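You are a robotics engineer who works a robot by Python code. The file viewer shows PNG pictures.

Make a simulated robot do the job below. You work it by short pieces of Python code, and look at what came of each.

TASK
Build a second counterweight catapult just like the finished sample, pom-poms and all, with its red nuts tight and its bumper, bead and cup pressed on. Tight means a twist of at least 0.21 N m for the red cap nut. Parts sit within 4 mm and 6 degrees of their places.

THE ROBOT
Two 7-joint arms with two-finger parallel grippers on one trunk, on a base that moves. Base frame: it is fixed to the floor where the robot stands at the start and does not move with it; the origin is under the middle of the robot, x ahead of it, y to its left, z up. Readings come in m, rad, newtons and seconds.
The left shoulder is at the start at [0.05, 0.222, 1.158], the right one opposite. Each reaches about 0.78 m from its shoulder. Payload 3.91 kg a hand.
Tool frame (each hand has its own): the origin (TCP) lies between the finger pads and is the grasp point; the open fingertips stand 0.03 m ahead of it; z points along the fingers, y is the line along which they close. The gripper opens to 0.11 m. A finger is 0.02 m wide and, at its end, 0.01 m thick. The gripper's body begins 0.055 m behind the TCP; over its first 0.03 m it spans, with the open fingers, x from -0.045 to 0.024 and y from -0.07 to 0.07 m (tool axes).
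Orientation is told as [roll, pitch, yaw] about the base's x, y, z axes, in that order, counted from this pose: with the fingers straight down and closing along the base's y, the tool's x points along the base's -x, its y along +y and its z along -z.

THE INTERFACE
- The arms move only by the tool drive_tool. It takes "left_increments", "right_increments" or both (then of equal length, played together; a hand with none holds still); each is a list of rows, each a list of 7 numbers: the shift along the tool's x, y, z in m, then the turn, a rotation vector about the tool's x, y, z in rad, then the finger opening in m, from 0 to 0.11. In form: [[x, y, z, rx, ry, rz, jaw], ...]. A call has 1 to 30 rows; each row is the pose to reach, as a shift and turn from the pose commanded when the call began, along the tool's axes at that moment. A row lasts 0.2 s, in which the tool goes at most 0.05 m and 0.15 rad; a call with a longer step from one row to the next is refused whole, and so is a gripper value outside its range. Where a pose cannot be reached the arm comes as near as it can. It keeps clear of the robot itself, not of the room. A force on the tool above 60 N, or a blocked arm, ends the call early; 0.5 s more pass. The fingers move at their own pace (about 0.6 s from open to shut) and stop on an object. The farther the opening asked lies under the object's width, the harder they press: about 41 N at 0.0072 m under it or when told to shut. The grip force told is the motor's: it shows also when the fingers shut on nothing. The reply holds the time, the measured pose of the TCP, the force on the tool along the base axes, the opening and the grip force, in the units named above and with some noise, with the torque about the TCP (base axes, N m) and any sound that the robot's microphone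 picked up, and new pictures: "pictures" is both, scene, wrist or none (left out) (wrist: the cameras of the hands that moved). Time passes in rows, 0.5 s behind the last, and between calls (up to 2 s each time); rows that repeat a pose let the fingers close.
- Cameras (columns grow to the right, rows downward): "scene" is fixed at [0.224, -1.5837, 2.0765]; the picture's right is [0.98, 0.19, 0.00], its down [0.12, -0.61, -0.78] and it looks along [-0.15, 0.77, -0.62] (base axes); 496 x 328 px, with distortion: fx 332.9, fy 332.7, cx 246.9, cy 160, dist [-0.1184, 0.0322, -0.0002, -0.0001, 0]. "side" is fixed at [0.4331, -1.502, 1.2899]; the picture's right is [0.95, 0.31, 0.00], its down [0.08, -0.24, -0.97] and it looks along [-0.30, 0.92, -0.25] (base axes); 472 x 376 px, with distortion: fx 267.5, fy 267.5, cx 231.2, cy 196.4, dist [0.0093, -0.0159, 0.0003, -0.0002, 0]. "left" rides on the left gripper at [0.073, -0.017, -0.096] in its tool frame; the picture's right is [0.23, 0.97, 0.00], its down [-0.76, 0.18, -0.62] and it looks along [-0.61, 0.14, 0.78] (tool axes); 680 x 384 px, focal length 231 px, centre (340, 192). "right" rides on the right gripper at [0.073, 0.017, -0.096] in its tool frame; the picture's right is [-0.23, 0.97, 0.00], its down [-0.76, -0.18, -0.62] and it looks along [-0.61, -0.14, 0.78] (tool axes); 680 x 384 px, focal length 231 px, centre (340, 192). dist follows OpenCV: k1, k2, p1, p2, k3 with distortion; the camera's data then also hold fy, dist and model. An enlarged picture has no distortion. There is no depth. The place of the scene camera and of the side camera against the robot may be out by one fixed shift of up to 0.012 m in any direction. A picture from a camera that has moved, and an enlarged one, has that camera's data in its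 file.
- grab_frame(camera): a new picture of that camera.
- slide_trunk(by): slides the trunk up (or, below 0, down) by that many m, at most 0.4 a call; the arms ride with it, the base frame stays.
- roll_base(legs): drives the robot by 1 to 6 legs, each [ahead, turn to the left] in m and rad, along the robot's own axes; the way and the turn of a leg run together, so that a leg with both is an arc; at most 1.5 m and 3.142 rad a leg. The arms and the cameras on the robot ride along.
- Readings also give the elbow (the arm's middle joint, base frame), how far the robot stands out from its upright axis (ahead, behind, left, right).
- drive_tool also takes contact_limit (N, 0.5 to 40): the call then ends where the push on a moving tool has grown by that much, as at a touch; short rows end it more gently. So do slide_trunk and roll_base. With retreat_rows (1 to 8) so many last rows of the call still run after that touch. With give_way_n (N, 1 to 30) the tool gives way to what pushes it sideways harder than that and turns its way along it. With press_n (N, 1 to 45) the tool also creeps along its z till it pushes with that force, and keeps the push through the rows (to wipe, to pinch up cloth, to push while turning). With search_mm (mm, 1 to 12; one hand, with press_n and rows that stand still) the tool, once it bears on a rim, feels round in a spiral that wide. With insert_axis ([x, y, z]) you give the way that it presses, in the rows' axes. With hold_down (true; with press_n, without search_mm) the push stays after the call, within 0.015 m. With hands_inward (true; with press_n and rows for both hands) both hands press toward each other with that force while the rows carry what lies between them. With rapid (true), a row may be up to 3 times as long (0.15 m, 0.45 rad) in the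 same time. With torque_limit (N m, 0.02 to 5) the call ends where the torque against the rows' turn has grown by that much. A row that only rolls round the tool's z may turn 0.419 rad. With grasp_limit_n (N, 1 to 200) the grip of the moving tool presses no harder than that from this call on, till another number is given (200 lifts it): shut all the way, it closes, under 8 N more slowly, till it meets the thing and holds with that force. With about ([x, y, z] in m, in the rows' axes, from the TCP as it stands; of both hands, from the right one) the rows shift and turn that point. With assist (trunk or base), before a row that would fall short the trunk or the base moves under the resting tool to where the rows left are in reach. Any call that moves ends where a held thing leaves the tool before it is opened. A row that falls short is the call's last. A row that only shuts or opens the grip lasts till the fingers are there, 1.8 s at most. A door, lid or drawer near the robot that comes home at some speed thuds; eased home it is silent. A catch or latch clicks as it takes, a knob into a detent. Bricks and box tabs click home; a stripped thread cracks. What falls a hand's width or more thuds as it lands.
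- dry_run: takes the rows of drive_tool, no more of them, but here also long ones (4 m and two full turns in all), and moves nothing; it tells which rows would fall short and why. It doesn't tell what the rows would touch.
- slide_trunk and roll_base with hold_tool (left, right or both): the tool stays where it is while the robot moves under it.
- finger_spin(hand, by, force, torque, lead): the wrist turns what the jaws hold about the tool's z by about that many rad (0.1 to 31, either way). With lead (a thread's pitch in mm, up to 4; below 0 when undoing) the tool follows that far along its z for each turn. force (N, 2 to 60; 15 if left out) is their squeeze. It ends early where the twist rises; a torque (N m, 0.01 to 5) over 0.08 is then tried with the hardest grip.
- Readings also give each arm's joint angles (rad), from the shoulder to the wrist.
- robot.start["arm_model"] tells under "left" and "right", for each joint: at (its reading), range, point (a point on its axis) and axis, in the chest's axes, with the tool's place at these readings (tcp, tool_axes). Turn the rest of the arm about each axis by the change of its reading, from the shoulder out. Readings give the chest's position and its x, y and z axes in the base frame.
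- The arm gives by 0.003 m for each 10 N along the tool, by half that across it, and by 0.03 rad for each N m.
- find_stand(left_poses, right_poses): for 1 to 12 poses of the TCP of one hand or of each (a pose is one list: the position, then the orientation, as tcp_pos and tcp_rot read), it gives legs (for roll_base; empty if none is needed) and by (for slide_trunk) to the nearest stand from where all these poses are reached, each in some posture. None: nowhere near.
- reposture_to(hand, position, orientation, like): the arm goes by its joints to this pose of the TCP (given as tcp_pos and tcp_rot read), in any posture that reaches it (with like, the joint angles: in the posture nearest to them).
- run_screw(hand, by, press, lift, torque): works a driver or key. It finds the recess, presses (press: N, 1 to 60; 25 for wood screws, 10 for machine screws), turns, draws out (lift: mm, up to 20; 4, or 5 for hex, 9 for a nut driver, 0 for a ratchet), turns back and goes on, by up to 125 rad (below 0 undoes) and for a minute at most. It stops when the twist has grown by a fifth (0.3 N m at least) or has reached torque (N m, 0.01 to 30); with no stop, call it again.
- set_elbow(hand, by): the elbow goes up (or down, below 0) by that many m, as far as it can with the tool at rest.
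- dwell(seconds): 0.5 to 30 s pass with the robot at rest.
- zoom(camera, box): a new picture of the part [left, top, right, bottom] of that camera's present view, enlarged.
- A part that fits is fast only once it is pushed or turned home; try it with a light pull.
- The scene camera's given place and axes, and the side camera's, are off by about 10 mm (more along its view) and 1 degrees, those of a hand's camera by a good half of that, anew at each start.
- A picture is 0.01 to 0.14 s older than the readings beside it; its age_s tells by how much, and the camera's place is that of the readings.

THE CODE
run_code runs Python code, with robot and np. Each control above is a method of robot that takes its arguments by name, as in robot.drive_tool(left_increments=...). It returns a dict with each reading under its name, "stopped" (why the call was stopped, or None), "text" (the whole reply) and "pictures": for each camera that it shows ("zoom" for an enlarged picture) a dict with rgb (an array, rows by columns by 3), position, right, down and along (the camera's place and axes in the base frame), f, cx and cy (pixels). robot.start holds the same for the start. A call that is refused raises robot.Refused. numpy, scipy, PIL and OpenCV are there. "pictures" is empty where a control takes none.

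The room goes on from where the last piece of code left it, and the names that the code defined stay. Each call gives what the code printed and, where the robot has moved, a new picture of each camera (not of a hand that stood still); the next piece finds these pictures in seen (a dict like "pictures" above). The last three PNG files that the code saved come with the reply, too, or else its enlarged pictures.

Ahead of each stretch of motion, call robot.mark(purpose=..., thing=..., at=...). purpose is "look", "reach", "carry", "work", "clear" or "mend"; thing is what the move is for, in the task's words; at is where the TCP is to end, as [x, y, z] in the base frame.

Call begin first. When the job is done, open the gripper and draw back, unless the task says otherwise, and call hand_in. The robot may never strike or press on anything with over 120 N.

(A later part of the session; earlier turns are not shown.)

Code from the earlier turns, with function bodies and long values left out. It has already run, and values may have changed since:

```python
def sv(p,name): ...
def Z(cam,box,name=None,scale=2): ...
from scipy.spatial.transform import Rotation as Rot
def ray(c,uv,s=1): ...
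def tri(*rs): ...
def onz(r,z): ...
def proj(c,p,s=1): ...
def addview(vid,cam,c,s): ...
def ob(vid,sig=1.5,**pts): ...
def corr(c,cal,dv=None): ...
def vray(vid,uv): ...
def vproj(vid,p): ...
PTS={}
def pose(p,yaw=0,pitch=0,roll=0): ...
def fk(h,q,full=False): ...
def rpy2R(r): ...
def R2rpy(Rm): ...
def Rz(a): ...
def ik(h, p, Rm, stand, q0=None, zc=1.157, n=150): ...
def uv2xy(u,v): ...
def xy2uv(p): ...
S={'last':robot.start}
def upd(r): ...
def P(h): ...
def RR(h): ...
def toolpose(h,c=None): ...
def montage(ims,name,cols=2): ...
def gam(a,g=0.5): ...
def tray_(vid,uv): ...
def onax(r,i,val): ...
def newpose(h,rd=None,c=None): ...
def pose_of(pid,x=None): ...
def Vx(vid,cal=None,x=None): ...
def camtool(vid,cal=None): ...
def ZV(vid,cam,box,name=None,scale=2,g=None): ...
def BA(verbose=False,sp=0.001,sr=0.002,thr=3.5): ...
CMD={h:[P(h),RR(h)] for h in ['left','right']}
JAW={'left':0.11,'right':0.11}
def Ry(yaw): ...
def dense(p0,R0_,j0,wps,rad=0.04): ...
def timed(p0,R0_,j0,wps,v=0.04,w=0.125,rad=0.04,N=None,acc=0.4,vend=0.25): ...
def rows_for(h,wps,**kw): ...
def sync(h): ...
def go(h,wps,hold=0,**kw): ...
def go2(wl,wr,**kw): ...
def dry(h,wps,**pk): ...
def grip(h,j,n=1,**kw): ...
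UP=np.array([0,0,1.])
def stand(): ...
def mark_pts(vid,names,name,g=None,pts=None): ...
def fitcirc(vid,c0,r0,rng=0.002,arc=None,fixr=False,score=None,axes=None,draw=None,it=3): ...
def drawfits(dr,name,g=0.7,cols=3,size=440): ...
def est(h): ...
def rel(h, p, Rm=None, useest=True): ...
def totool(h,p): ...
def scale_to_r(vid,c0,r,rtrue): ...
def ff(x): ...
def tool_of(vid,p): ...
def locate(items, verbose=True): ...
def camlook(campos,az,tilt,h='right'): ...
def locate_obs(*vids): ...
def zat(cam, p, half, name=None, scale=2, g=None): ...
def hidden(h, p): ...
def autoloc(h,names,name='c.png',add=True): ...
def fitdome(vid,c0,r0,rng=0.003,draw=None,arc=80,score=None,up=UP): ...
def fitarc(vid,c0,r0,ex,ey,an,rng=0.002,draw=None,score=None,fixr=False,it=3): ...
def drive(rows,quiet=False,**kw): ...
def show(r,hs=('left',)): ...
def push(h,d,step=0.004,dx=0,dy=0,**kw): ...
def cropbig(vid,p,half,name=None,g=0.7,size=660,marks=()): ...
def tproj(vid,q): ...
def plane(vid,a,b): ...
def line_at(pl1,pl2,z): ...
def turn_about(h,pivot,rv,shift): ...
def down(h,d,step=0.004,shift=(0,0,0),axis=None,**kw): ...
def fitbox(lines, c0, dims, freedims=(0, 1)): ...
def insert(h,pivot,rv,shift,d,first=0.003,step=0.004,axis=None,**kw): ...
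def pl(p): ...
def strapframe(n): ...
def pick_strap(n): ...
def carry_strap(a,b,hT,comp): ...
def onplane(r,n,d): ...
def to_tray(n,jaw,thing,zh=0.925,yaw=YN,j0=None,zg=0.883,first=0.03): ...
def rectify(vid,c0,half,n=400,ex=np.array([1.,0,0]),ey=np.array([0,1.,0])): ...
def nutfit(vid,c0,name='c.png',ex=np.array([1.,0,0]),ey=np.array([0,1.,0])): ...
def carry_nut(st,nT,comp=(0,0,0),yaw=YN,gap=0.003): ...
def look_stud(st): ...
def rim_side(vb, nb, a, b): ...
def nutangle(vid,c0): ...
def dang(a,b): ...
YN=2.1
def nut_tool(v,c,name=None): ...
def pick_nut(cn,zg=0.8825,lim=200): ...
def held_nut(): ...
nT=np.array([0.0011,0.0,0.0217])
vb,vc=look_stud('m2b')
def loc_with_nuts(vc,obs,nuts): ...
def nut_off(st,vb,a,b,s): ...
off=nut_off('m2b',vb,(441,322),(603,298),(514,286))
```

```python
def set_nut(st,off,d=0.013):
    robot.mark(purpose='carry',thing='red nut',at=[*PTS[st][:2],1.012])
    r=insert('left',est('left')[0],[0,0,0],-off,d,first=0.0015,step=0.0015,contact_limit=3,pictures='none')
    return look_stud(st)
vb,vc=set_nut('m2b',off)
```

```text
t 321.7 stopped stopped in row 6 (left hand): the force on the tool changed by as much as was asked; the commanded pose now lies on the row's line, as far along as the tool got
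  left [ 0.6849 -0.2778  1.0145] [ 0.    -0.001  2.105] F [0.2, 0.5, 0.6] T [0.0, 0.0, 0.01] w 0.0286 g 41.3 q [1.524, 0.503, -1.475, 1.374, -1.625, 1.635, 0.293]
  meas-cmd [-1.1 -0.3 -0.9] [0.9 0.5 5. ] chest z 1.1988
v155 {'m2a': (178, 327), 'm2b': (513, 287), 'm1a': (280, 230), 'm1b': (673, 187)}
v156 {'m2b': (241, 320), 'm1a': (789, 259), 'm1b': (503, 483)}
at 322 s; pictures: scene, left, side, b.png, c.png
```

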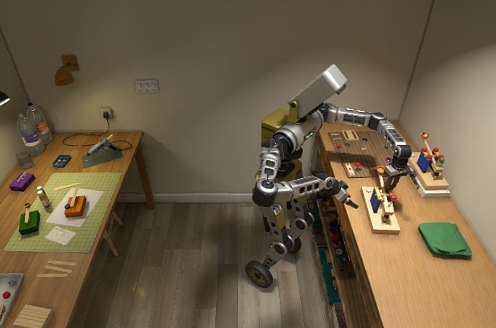

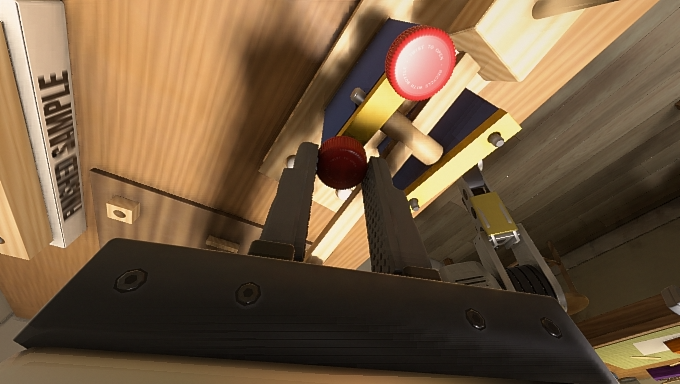

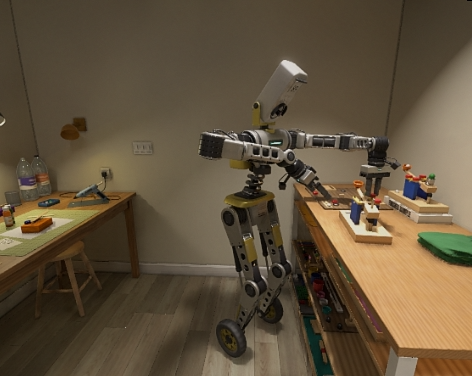

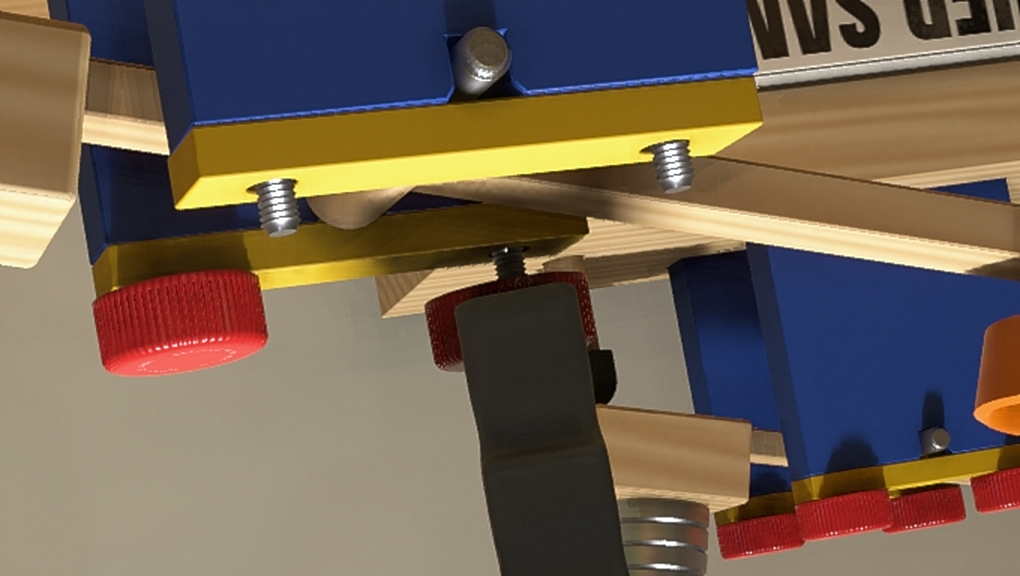

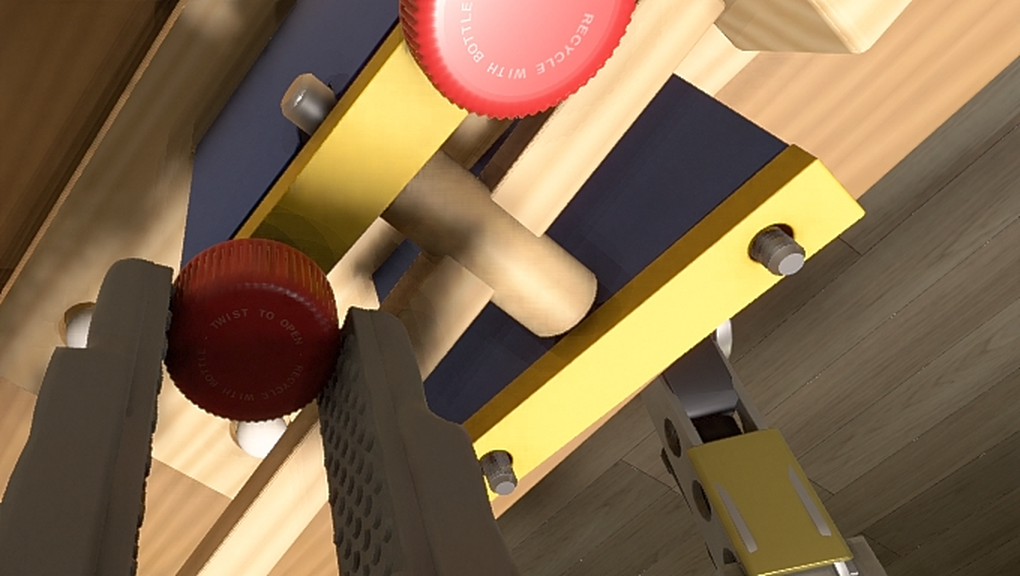

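```python
loc_with_nuts(vc,dict(m1a=(791,264),m1b=(505,488)),['N2a'])
off=nut_off('m2b',vb,(425,304),(587,280),(513,286))
```

```text
N2a [-0.8   0.52  0.  ] 8.247 0.37
l76 est-read [ 0.6 -0.5 -0.7  0.  -0.3 -1.2] res px [-1.   0.9 -1.3 -0.3  0.7 -0.3]
left est [-0.21 -2.08 -1.26]
n [ 0.52 -0.85  0.  ] right says 1.55 gap 1.06 left says 1.67
off [-0.26 -2.01 -1.26]
at 322 s; pictures: 714_zoom.png
```

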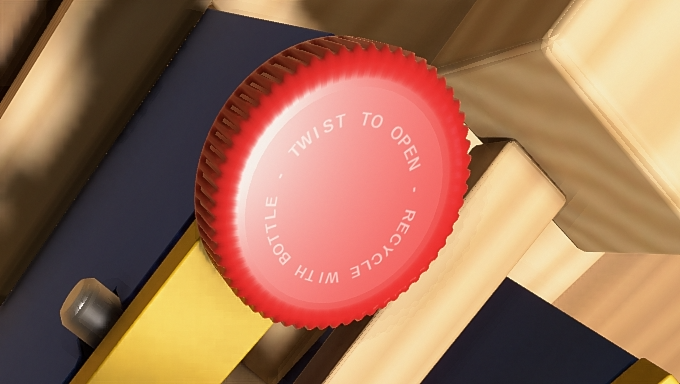

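```python
def slide_on(off,n=4,hold=3,press=2,**kw):
    d=CMD['left'][1].T@(-off); rows=[[float(d[0]*min(1,(i+1)/n)),float(d[1]*min(1,(i+1)/n)),0,0,0,0,JAW['left']] for i in range(n+hold)]
    return drive({'left':rows},press_n=press,pictures='none',**kw)
robot.mark(purpose='carry',thing='red nut',at=[*PTS['m2b'][:2],1.011])
r=slide_on(off*0.9)
vb,vc=look_stud('m2b')
```

```text
t 323.3 stopped None
  left [ 0.6852 -0.2763  1.0124] [-0.004 -0.001  2.107] F [0.6, -0.4, 0.7] T [0.07, -0.15, 0.0] w 0.0286 g 40.9 q [1.518, 0.506, -1.477, 1.381, -1.632, 1.63, 0.295]
  meas-cmd [-1.1 -0.6  0.8] [ 2.9 -2.9  7. ] chest z 1.1988
v158 {'m2a': (178, 327), 'm2b': (513, 287), 'm1a': (280, 230), 'm1b': (673, 187)}
v159 {'m2b': (241, 318), 'm1a': (791, 259), 'm1b': (501, 481)}
at 323 s; pictures: scene, left, side, b.png, c.png
```

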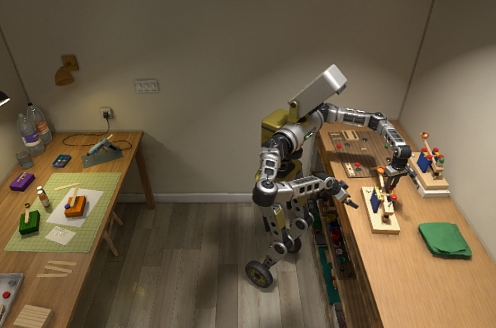

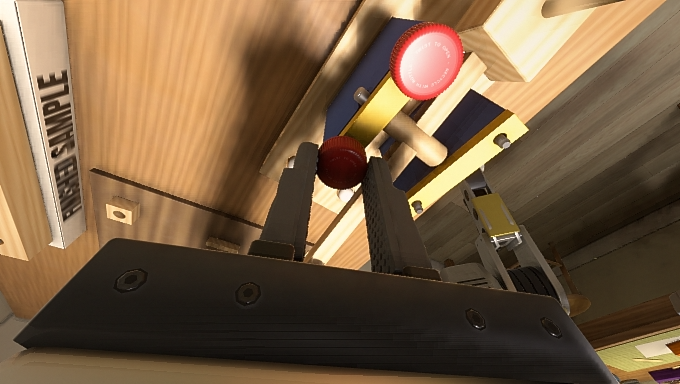

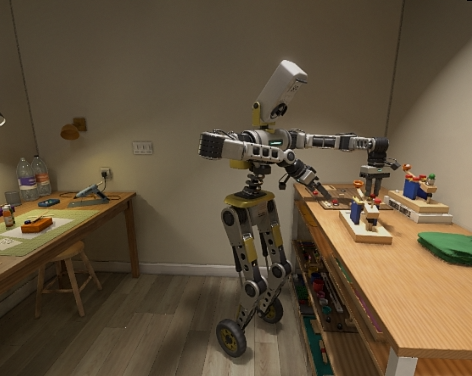

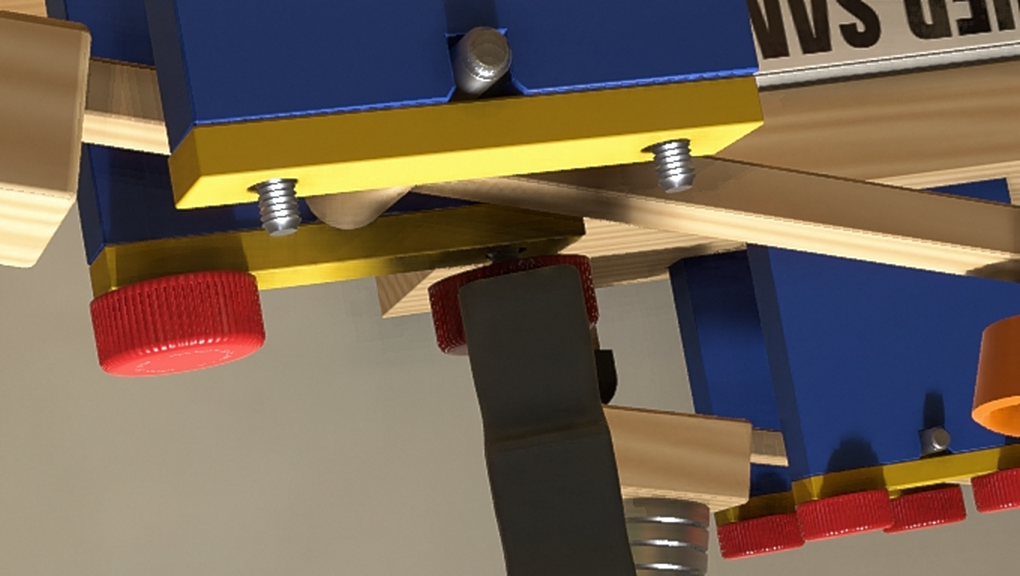

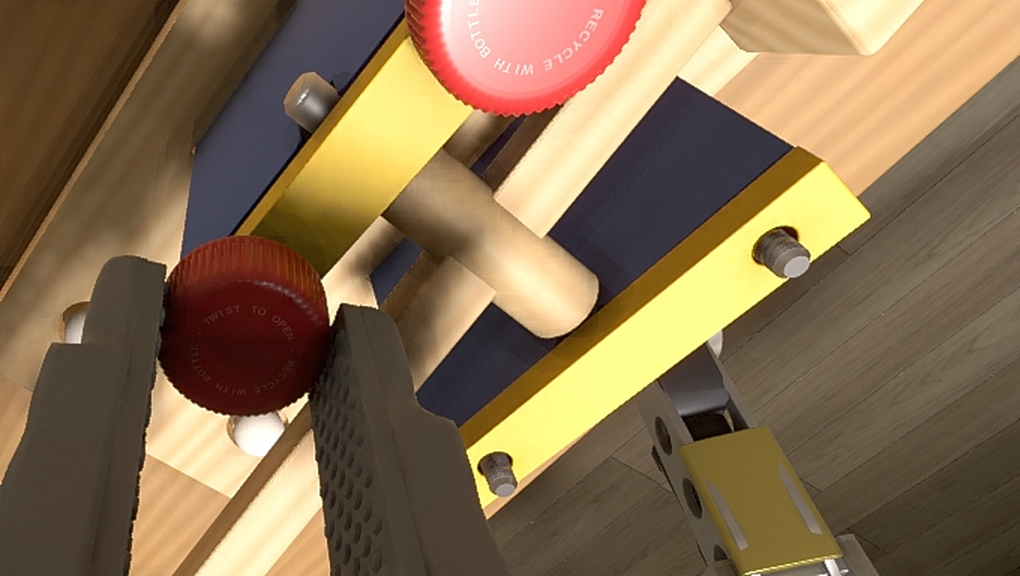

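```python
LEAD=0.00125
def ease(total,vmax=0.40,acc=0.16):
    n=1
    while True:
        s=np.minimum(np.minimum(np.arange(1,n+1),np.arange(n,0,-1))*acc,vmax)
        if s.sum()>=abs(total): return np.cumsum(s)*total/s.sum()
        n+=1
def q7(): return S['last']['left_joint angles'][6]
def stroke(by,ctr=(0,0),shut=False,vmax=0.40,tl=0.12):
    c=np.array([ctr[0],ctr[1],0.]); rows=[[0,0,0,0,0,0,0.0]] if shut else []
    for th in ease(by,vmax):
        d=c-Rot.from_rotvec([0,0,th]).apply(c); rows.append([float(d[0]),float(d[1]),float(LEAD*th/2/np.pi),0,0,float(th),0.0])
    return drive({'left':rows},torque_limit=tl,pictures='none')
robot.mark(purpose='work',thing='red nut',at=[*PTS['m2b'][:2],1.008])
a0=q7()
try:
    r=stroke(q7()+2.75,ctr=(0.0008,0))
except robot.Refused as e: print('refused',e)
TURN=a0-q7(); print(TURN)
vb=zat('right',PTS['m2b'],0.03,'b.png',scale=1.5)
```

```text
t 325.7 stopped None
  left [ 0.6853 -0.2777  1.0107] [-0.006  0.006 -0.942] F [0.1, -0.1, 1.1] T [-0.03, -0.01, 0.03] w 0.0286 g 41.2 q [1.529, 0.501, -1.494, 1.365, -1.613, 1.621, -2.758]
  meas-cmd [-1.9 -0.6 -0.3] [1.3 8.4 3. ] chest z 1.1988
3.053
at 326 s; pictures: scene, left, side, b.png
```

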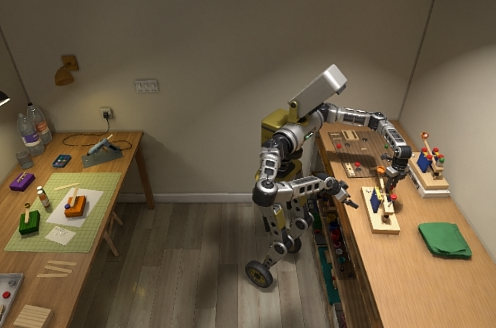

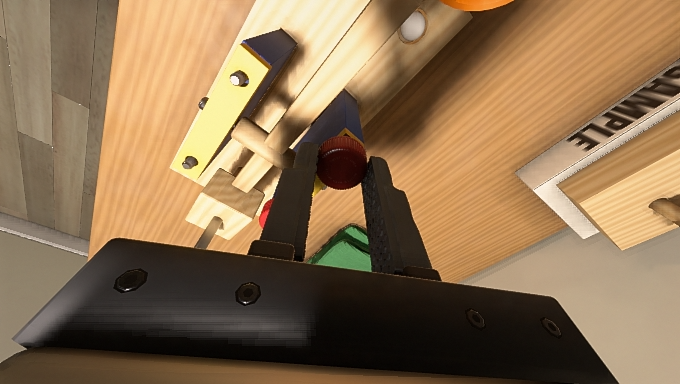

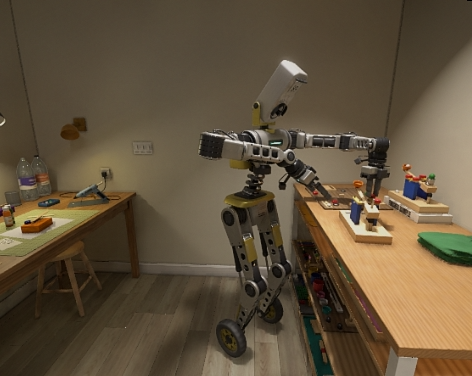

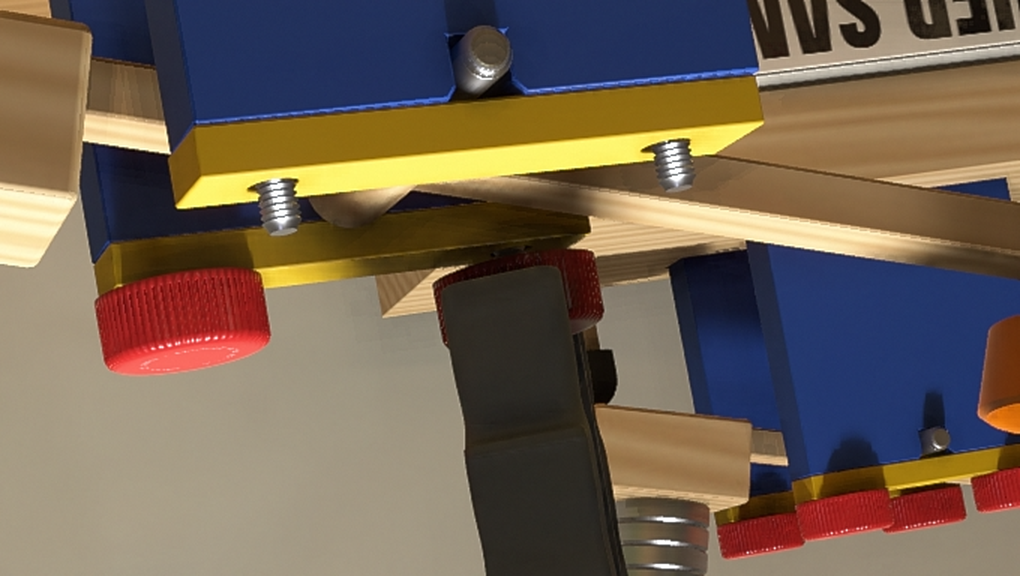

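```python
def back(to=2.75,shift=(0,0),up=0.0,j=0.038):
    by=to-q7(); rows=[[0,0,0,0,0,0,j]]; e=ease(by,0.41,0.2)
    for th in e: f=th/by; rows.append([float(shift[0]*f),float(shift[1]*f),float(-up*f),0,0,float(-th),j])
    return drive({'left':rows},pictures='none',quiet=True)
def nut_in_hand():
    pe,Re=est('left'); g=pe+Re@[0,0,0.0235]; v=zat('left',g,0.022); c1,t,rr,e=nut_tool(v,g); return t,e,v,c1
def brief(r): print('  t',r['time_s'],r['stopped'],'z',r['left_tcp_pos'][2],'F',r['left_wrist_force'],'T',r['left_wrist_torque'],'q7',q7(),'w',r['left_gripper_width'])
r=back(shift=(0.0006,0),up=0.0005); brief(r)
t,e,v,c1=nut_in_hand(); print((t*1e3).round(2),e)
```

```text
t 329.3 None z 1.0121 F [-0.2, -0.7, 0.2] T [-0.03, 0.0, 0.0] q7 2.756 w 0.0376
[ 0.29 -1.09 22.78] 0.37826010984861447
at 329 s; pictures: scene, left, side, 729_zoom.png
```

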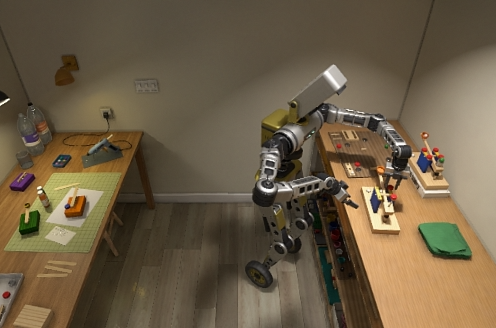

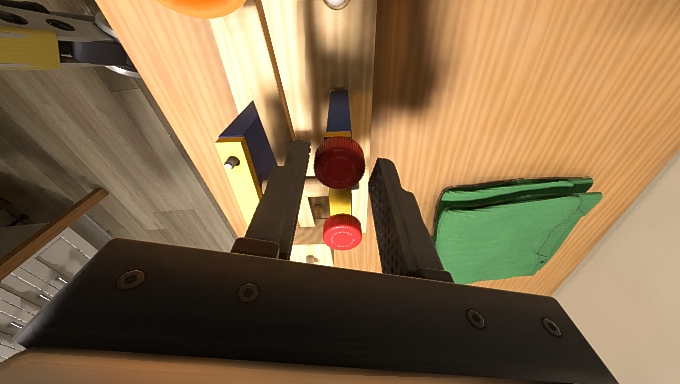

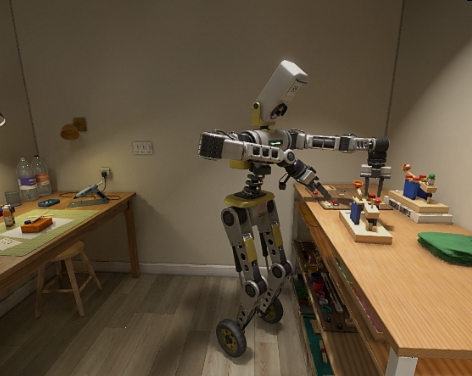

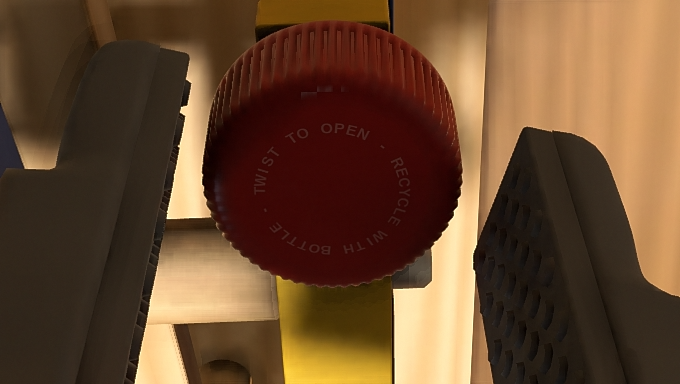

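```python
def stroke(by,ctr=(0,0),shift=(0,0),shut=True,vmax=0.40,tl=0.12,acc=0.16):
    c=np.array([ctr[0],ctr[1],0.]); s=np.array([shift[0],shift[1],0.]); rows=[]
    if shut:
        if np.abs(s).max()>0: rows.append([float(s[0]),float(s[1]),0,0,0,0,JAW['left']])
        rows.append([float(s[0]),float(s[1]),0,0,0,0,0.0])
    for th in ease(by,vmax,acc):
        d=s+c-Rot.from_rotvec([0,0,th]).apply(c); rows.append([float(d[0]),float(d[1]),float(LEAD*th/2/np.pi),0,0,float(th),0.0])
    return drive({'left':rows},torque_limit=tl,pictures='none',quiet=True)
def cshift(t,e): 
    s=0.7*t[:2]
    return (0,0) if e>0.5 or np.linalg.norm(t[:2])<0.0007 else tuple(s)
for k in range(3):
    a0=q7(); r=stroke(q7()+2.75,shift=cshift(t,e)); TURN+=a0-q7(); brief(r); print('turned',round(TURN,2))
    if r['stopped'] or max(abs(np.array(r['left_wrist_force'])))>8: break
    r=back(up=0.0008); t,e,v,c1=nut_in_hand(); print((t*1e3).round(2),round(e,2))
vb=zat('right',PTS['m2b'],0.03,'b.png',scale=1.5)
```

```text
t 333.5 None z 1.0106 F [0.6, -1.4, 1.7] T [-0.07, -0.02, 0.03] q7 -2.747 w 0.0288
turned 8.56
[ 0.06  1.09 22.79] 0.38
  t 341.5 None z 1.0109 F [-1.2, -0.1, 0.7] T [0.01, -0.02, 0.03] q7 -2.759 w 0.0292
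turned 14.07
[-0.5   0.15 23.63] 0.37
  t 350.0 None z 1.0117 F [0.9, -1.1, 0.8] T [0.04, 0.0, 0.01] q7 -2.745 w 0.0286
turned 19.56
[ 0.57  0.91 23.25] 0.38
at 355 s; pictures: scene, side, b.png
```

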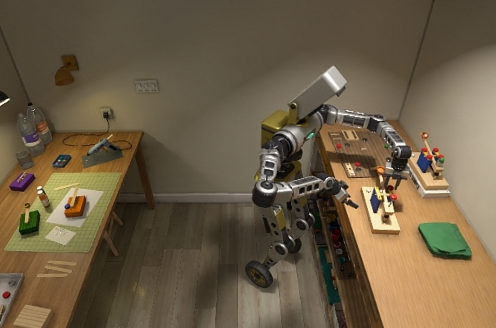

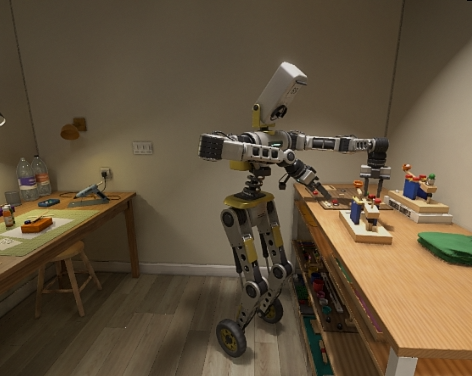

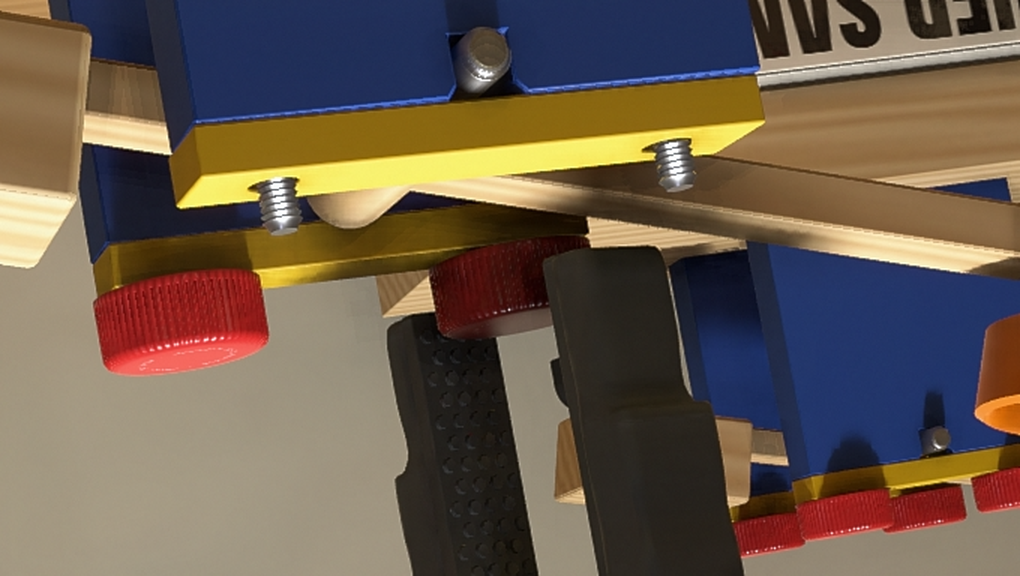

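```python
def creep(by,step=0.08,tl=0.27):
    n=min(30,int(by/step)); return drive({'left':[[0,0,float(LEAD*step*(i+1)/2/np.pi),0,0,float(step*(i+1)),0.0] for i in range(n)]},torque_limit=tl,pictures='none',quiet=True)
a0=q7(); r=stroke(3.1,shift=cshift(t,e),vmax=0.3,tl=0.1); TURN+=a0-q7(); brief(r); print('turned',round(TURN,2))
if not r['stopped']:
    a0=q7(); r=creep(q7()+2.85); TURN+=a0-q7(); brief(r); print('turned',round(TURN,2))
vb=zat('right',PTS['m2b'],0.03,'b.png',scale=1.5)
```

```text
t 358.0 None z 1.0095 F [-0.4, -1.9, 0.6] T [-0.14, -0.01, 0.03] q7 -0.358 w 0.0285
turned 22.67
  t 364.4 None z 1.0091 F [0.4, -1.2, -0.9] T [-0.07, -0.01, 0.15] q7 -2.751 w 0.0285
turned 25.06
at 364 s; pictures: scene, left, side, b.png
```

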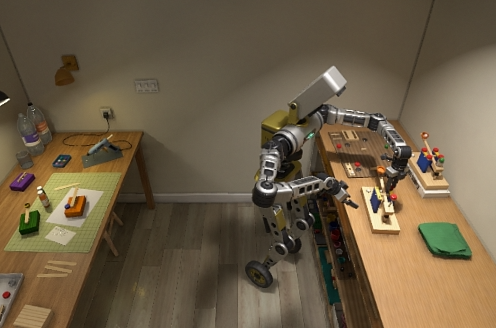

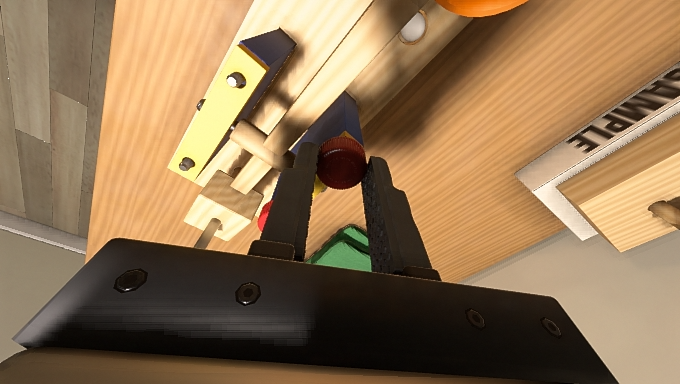

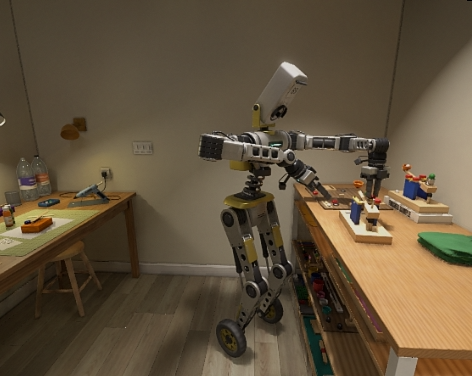

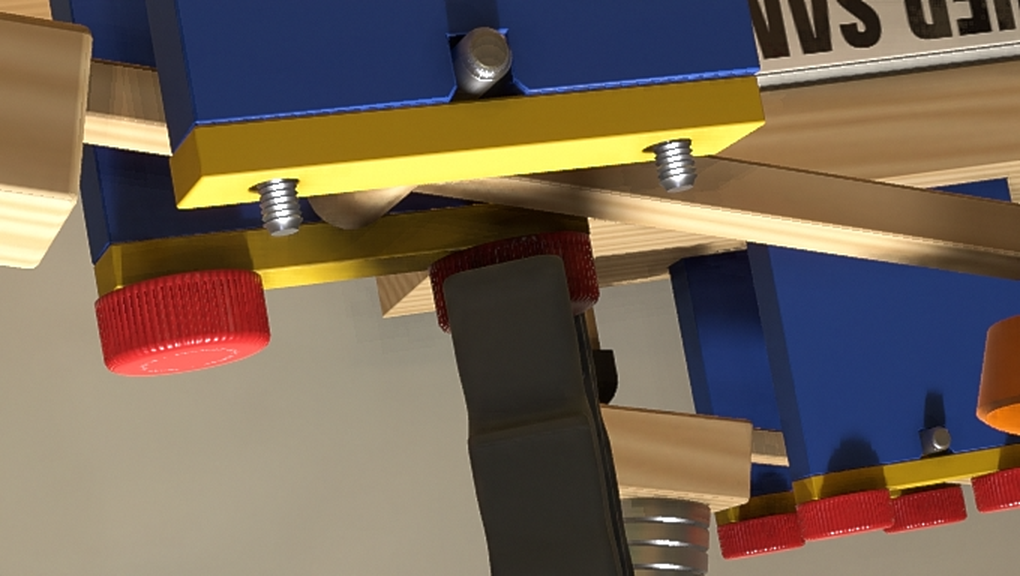

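```python
def nudge(by,n=4,tl=0.3):
    rows=[[0,0,0,0,0,float(by*(i+1)/n),0.0] for i in range(n)]
    return drive({'left':rows},torque_limit=tl,pictures='none',quiet=True)
a0=q7(); r=nudge(0.17,tl=0.2); TURN+=a0-q7(); brief(r); print('turned',round(TURN,2)); print(r['text'].split('stops so far')[1], r['left_tcp_rot'])
```

```text
t 365.9 None z 1.0091 F [-0.2, -0.5, -0.5] T [-0.03, 0.02, 0.16] q7 -2.925 w 0.0285
turned 25.24
: 1 [-0.007, 0.0, -1.109]
at 366 s; pictures: scene, left, side
```

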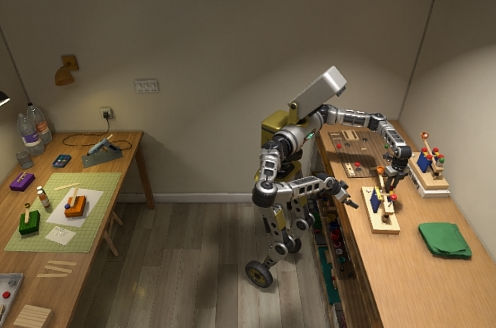

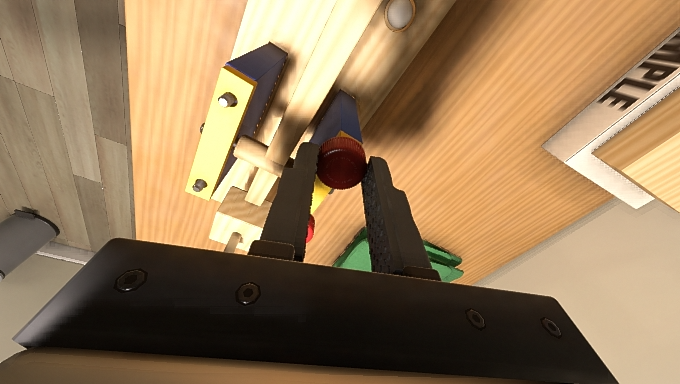

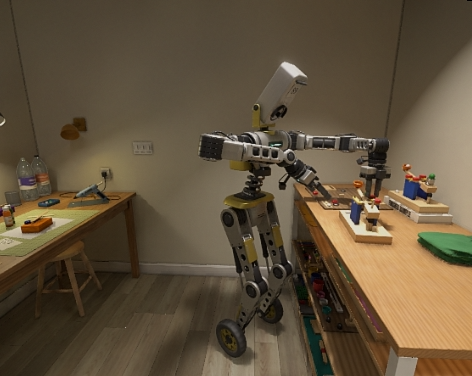

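```python
r=back(to=0.6); t,e,v,c1=nut_in_hand(); print((t*1e3).round(2),round(e,2)); A0=nutangle(v,c1)
def tighten(t,e,step=0.05,tl=0.28,n=28):
    s=cshift(t,e); rows=[[float(s[0]),float(s[1]),0,0,0,0,JAW['left']]] if s!=(0,0) else []
    r=drive({'left':rows+[[float(s[0]),float(s[1]),0,0,0,0,0.0]]},pictures='none',quiet=True); brief(r)
    return drive({'left':[[0,0,0,0,0,float(step*(i+1)),0.0] for i in range(n)]},torque_limit=tl,pictures='none',quiet=True)
a0=q7(); r=tighten(t,e); TURN+=a0-q7(); brief(r); print('turned',round(a0-q7(),2),round(TURN,2))
t,e,v,c1=nut_in_hand(); print('nut turned',dang(nutangle(v,c1),A0))
vb=zat('right',PTS['m2b'],0.03,'b.png',scale=1.5)
```

```text
[ 0.76  0.39 23.06] 0.38
  t 370.1 None z 1.0097 F [-1.8, 0.7, 0.2] T [0.03, 0.08, 0.05] q7 0.593 w 0.0293
  t 372.0 stopped in row 4 (left hand): the torque grew by the amount asked; the commanded pose is now the measured one z 1.0094 F [-1.2, 0.3, 0.1] T [-0.03, 0.05, -0.14] q7 0.44 w 0.0293
turned 0.16 25.39
nut turned (np.float64(-9.0), np.float64(0.93))
at 372 s; pictures: scene, left, side, b.png
```

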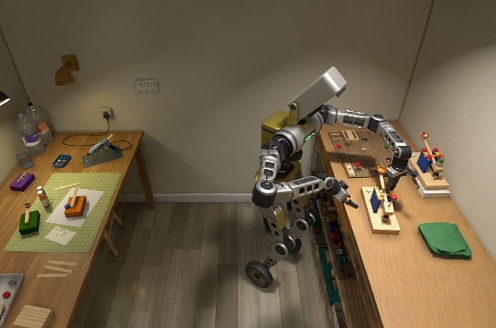

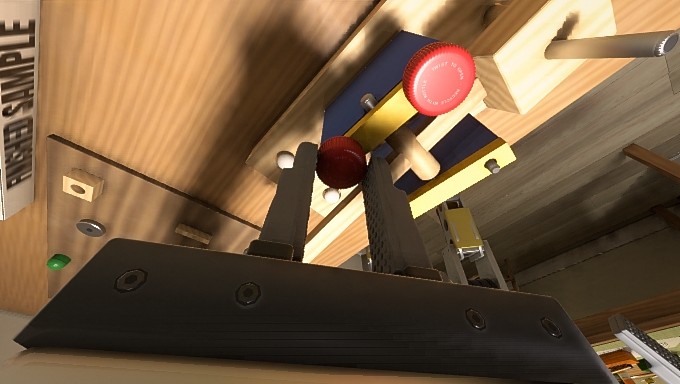

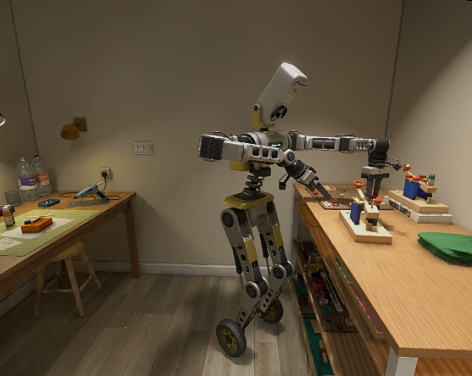

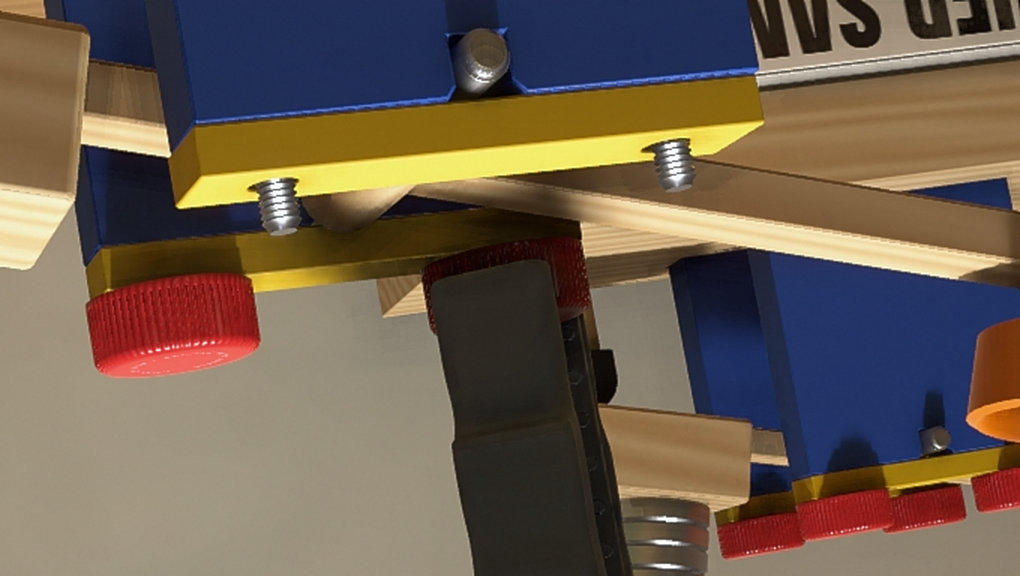

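```python
robot.mark(purpose='clear',thing='red nut',at=[0.675,-0.27,1.09])
r=grip('left',0.040,pictures='none',quiet=True)
p0=CMD['left'][0]
r=go('left',[(p0+UP*0.022,None,0.043),([0.675,-0.268,1.088],Ry(1.75),0.045)],rad=0.015,v=0.04,pictures='none')
vb,vc=look_stud('m1a')
```

```text
t 374.8 stopped None
  left [ 0.6764 -0.2659  1.0888] [0.    0.005 1.746] F [-0.8, -0.3, -0.2] T [0.02, 0.0, 0.01] w 0.0454 g 0.1 q [1.649, 0.525, -1.389, 1.41, -1.538, 1.796, -0.037]
  meas-cmd [1.4 2.1 0.8] [-4.9 -0.9 -4. ] chest z 1.1887
v170 {'m2a': (408, 389), 'm2b': (741, 350), 'm1a': (510, 292), 'm1b': (900, 250)}
v171 {'m2b': (273, 420), 'm1a': (784, 141), 'm1b': (603, 512)}
at 375 s; pictures: scene, left, side, b.png, c.png
```

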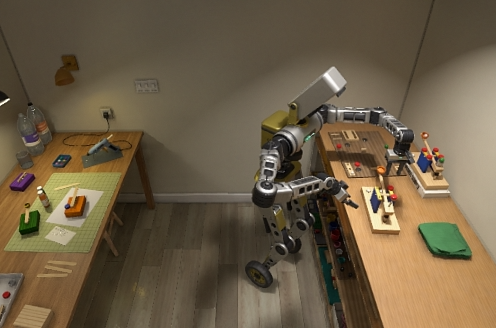

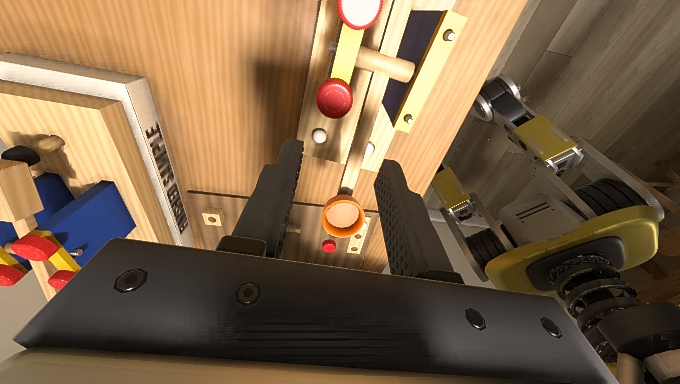

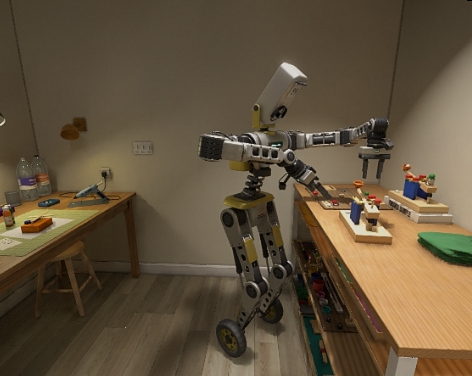

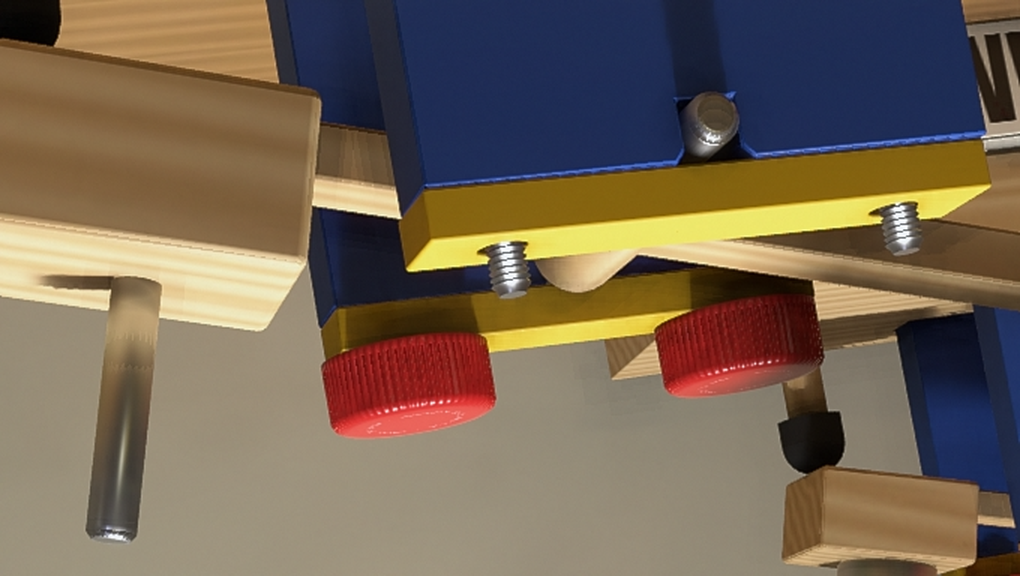

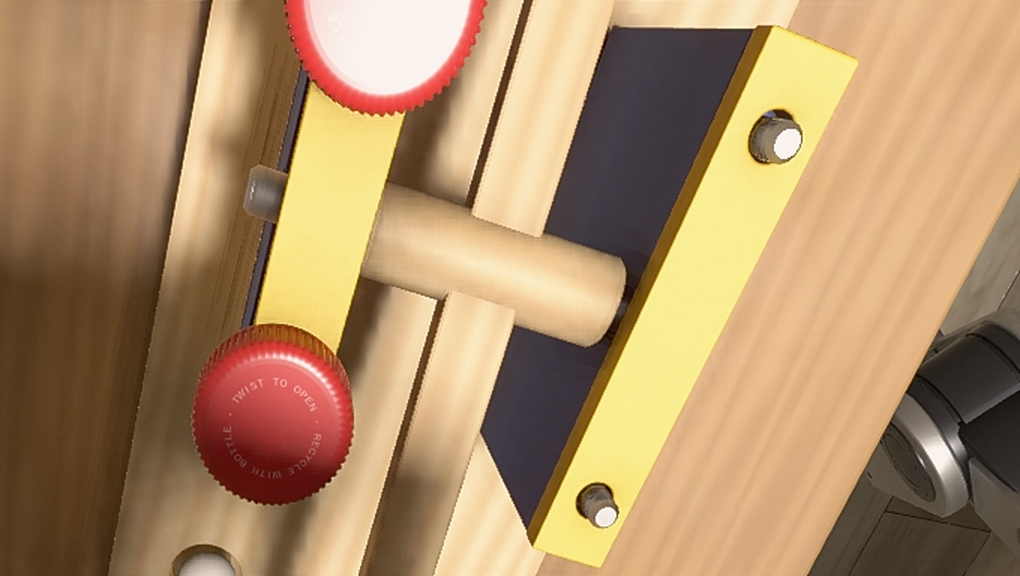

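```python
for n,a,b in [('m1a',(787,142),(513,292)),('m1b',(605,517),(904,249))]:
    t,e=tri(vray(vc,a),vray(vb,b)); print(n,((t-PTS[n])*1e3).round(2),e)
ob(vc,m1a=(787,142),m1b=(605,517)); locate_obs(vc)
vn=zat('left',PTS['m2b']+UP*0.0062,0.025); c1,rr,e=nutfit(vn,PTS['m2b']+UP*0.0062,name=None); print('nut',(c1-PTS['m2b'])*1e3,rr,e); PTS['N2b']=c1
print('N2a from right',[ (z,((onz(vray(vb,(411,422)),z)-PTS['N2a'])*1e3).round(1)) for z in (0.9855,0.986,0.9865)])
YN=1.85
g=PTS['n1']; p0=CMD['left'][0]
robot.mark(purpose='reach',thing='red nut',at=[g[0],g[1],0.883])
r=go('left',[([0.615,-0.10,1.092],Ry(YN),0.045),([g[0]+0.003,g[1]-0.012,0.99],None),([g[0],g[1],0.925],None)],rad=0.03,v=0.045,hold=1,vend=0.15,pictures='none')
v=zat('left',g,0.03,'a.png',scale=1.5); cn,rr,e=nutfit(v,g); print((cn-g)*1e3,rr,e,totool('left',cn))
```

```text
m1a [-0.62  0.07  0.12] [0.0001, 0.0001]
m1b [-0.78  0.47  0.14] [0.0002, 0.0002]
l84 est-read [ 0.1 -0.2 -1.4 -0.  -0.1 -0.1] res px [ 0.2  0.9 -0.2 -1.4]
nut [ 0.4605 -0.7019  6.2   ] 0.008248196056387817 0.3736291946206613
N2a from right [(0.9855, array([ 1.2, -0. , -1.1])), (0.986, array([-1.6, -1.2, -0.6])), (0.9865, array([-4.4, -2.3, -0.1]))]
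t 377.7 stopped None
  left [0.5632 0.0473 0.9227] [-0.006  0.001  1.853] F [0.7, -1.2, 0.2] T [-0.01, -0.03, 0.01] w 0.0454 g 0.0 q [1.304, 1.717, -1.625, 2.297, -1.765, 1.306, -0.222]
  meas-cmd [-0.   0.7 -2.3] [ 0.7 -6.   3. ] chest z 1.1868
[ 0.0209 -0.7212  0.    ] 0.008299313087492377 0.37811737090285497 [0.0013 0.0007 0.062 ]
at 378 s; pictures: scene, left, side, a.png, c.png
```

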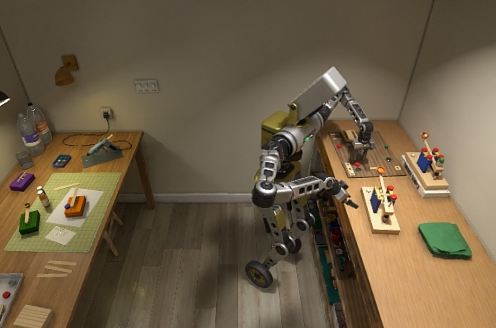

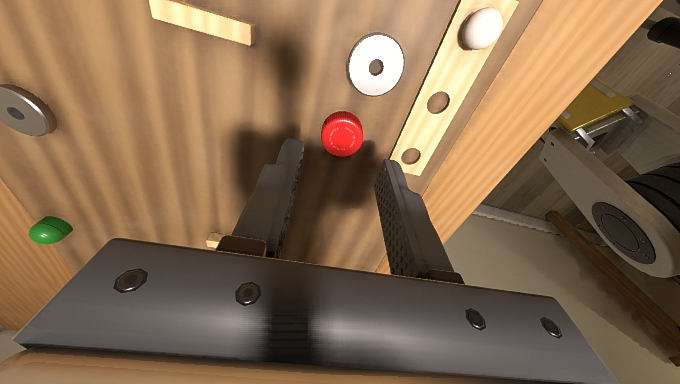

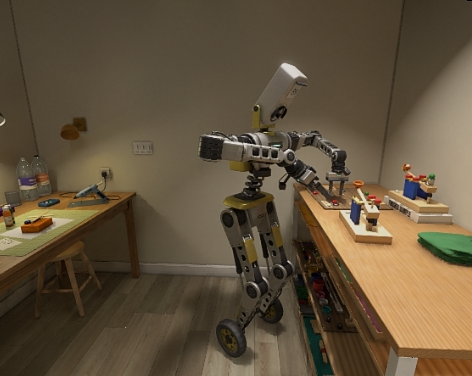

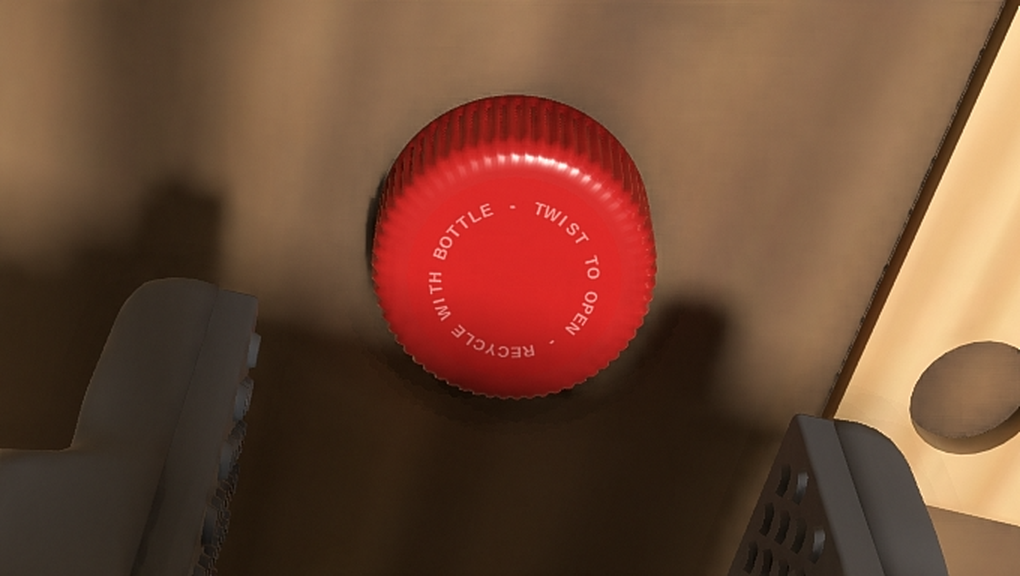

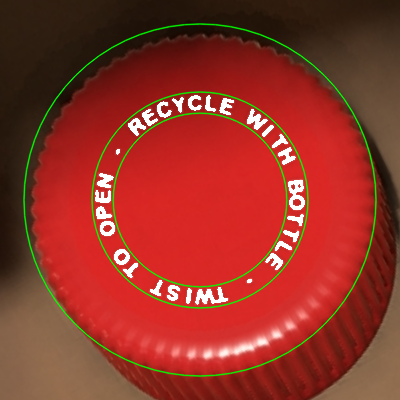

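```python
RING=0.00833
def pick_nut(cn,zg=0.8825,lim=200):
    p,Q=rel('left',[cn[0],cn[1],zg],Ry(YN))
    r=go('left',[(p+UP*0.022,Q,0.042),(p,Q,0.040)],v=0.02,pictures='none')
    t,e,v,c1=nut_in_hand(); print('open',(t*1e3).round(2),e)
    dx=t[0]*0.8 if abs(t[0])>0.0006 and e<0.5 else 0
    r=drive({'left':[[dx,0,0,0,0,0,0.040],[dx,0,0,0,0,0,0.0]]} if dx else {'left':[[0,0,0,0,0,0,0.]]},grasp_limit_n=lim,pictures='none')
    if r['left_gripper_width']>0.031: r=grip('left',0.0,pictures='none')
    return held_nut()
nT=pick_nut(cn)
assert abs(nT[0])<0.002 and abs(nT[1])<0.0006
r=carry_nut('m1a',nT,comp=(0.001,0,0),yaw=YN)
vb,vc=look_stud('m1a')
```

```text
t 379.1 stopped None
  left [0.564  0.0451 0.8848] [0.003 0.003 1.852] F [0.5, 0.1, -0.4] T [0.0, 0.03, 0.0] w 0.041 g 0.1 q [1.225, 1.653, -1.693, 2.241, -1.848, 1.192, -0.187]
  meas-cmd [ 0.7 -0.1 -0. ] [-3. -4.  5.] chest z 1.1868
open [-1.67  0.12 23.41] 0.3779662497000243
t 379.7 stopped None
  left [0.5633 0.047  0.8835] [0.003 0.001 1.852] F [-0.5, 0.5, -1.1] T [0.02, 0.0, 0.0] w 0.0289 g 41.2 q [1.222, 1.66, -1.693, 2.243, -1.848, 1.189, -0.19]
  meas-cmd [ 0.4  0.5 -1.3] [-1.1 -3.4  5. ] chest z 1.1868
held [-0.12  0.02 23.17] 0.008317052701529425 0.37535873996284314
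t 383.3 stopped None
  left [ 0.6313 -0.348   1.0179] [-0.004  0.007  1.853] F [0.1, 0.0, 0.7] T [0.02, 0.02, 0.03] w 0.0289 g 41.4 q [1.566, 0.3, -1.491, 1.342, -1.597, 1.642, 0.213]
  meas-cmd [ 2.4  2.3 -1.7] [-5.6 -5.8  3. ] chest z 1.1882
v176 {'m2a': (408, 389), 'm2b': (741, 350), 'm1a': (510, 292), 'm1b': (900, 250)}
v177 {'m2a': (334, 49), 'm2b': (290, 366), 'm1a': (762, 203), 'm1b': (637, 459)}
at 383 s; pictures: scene, left, side, b.png, c.png
```

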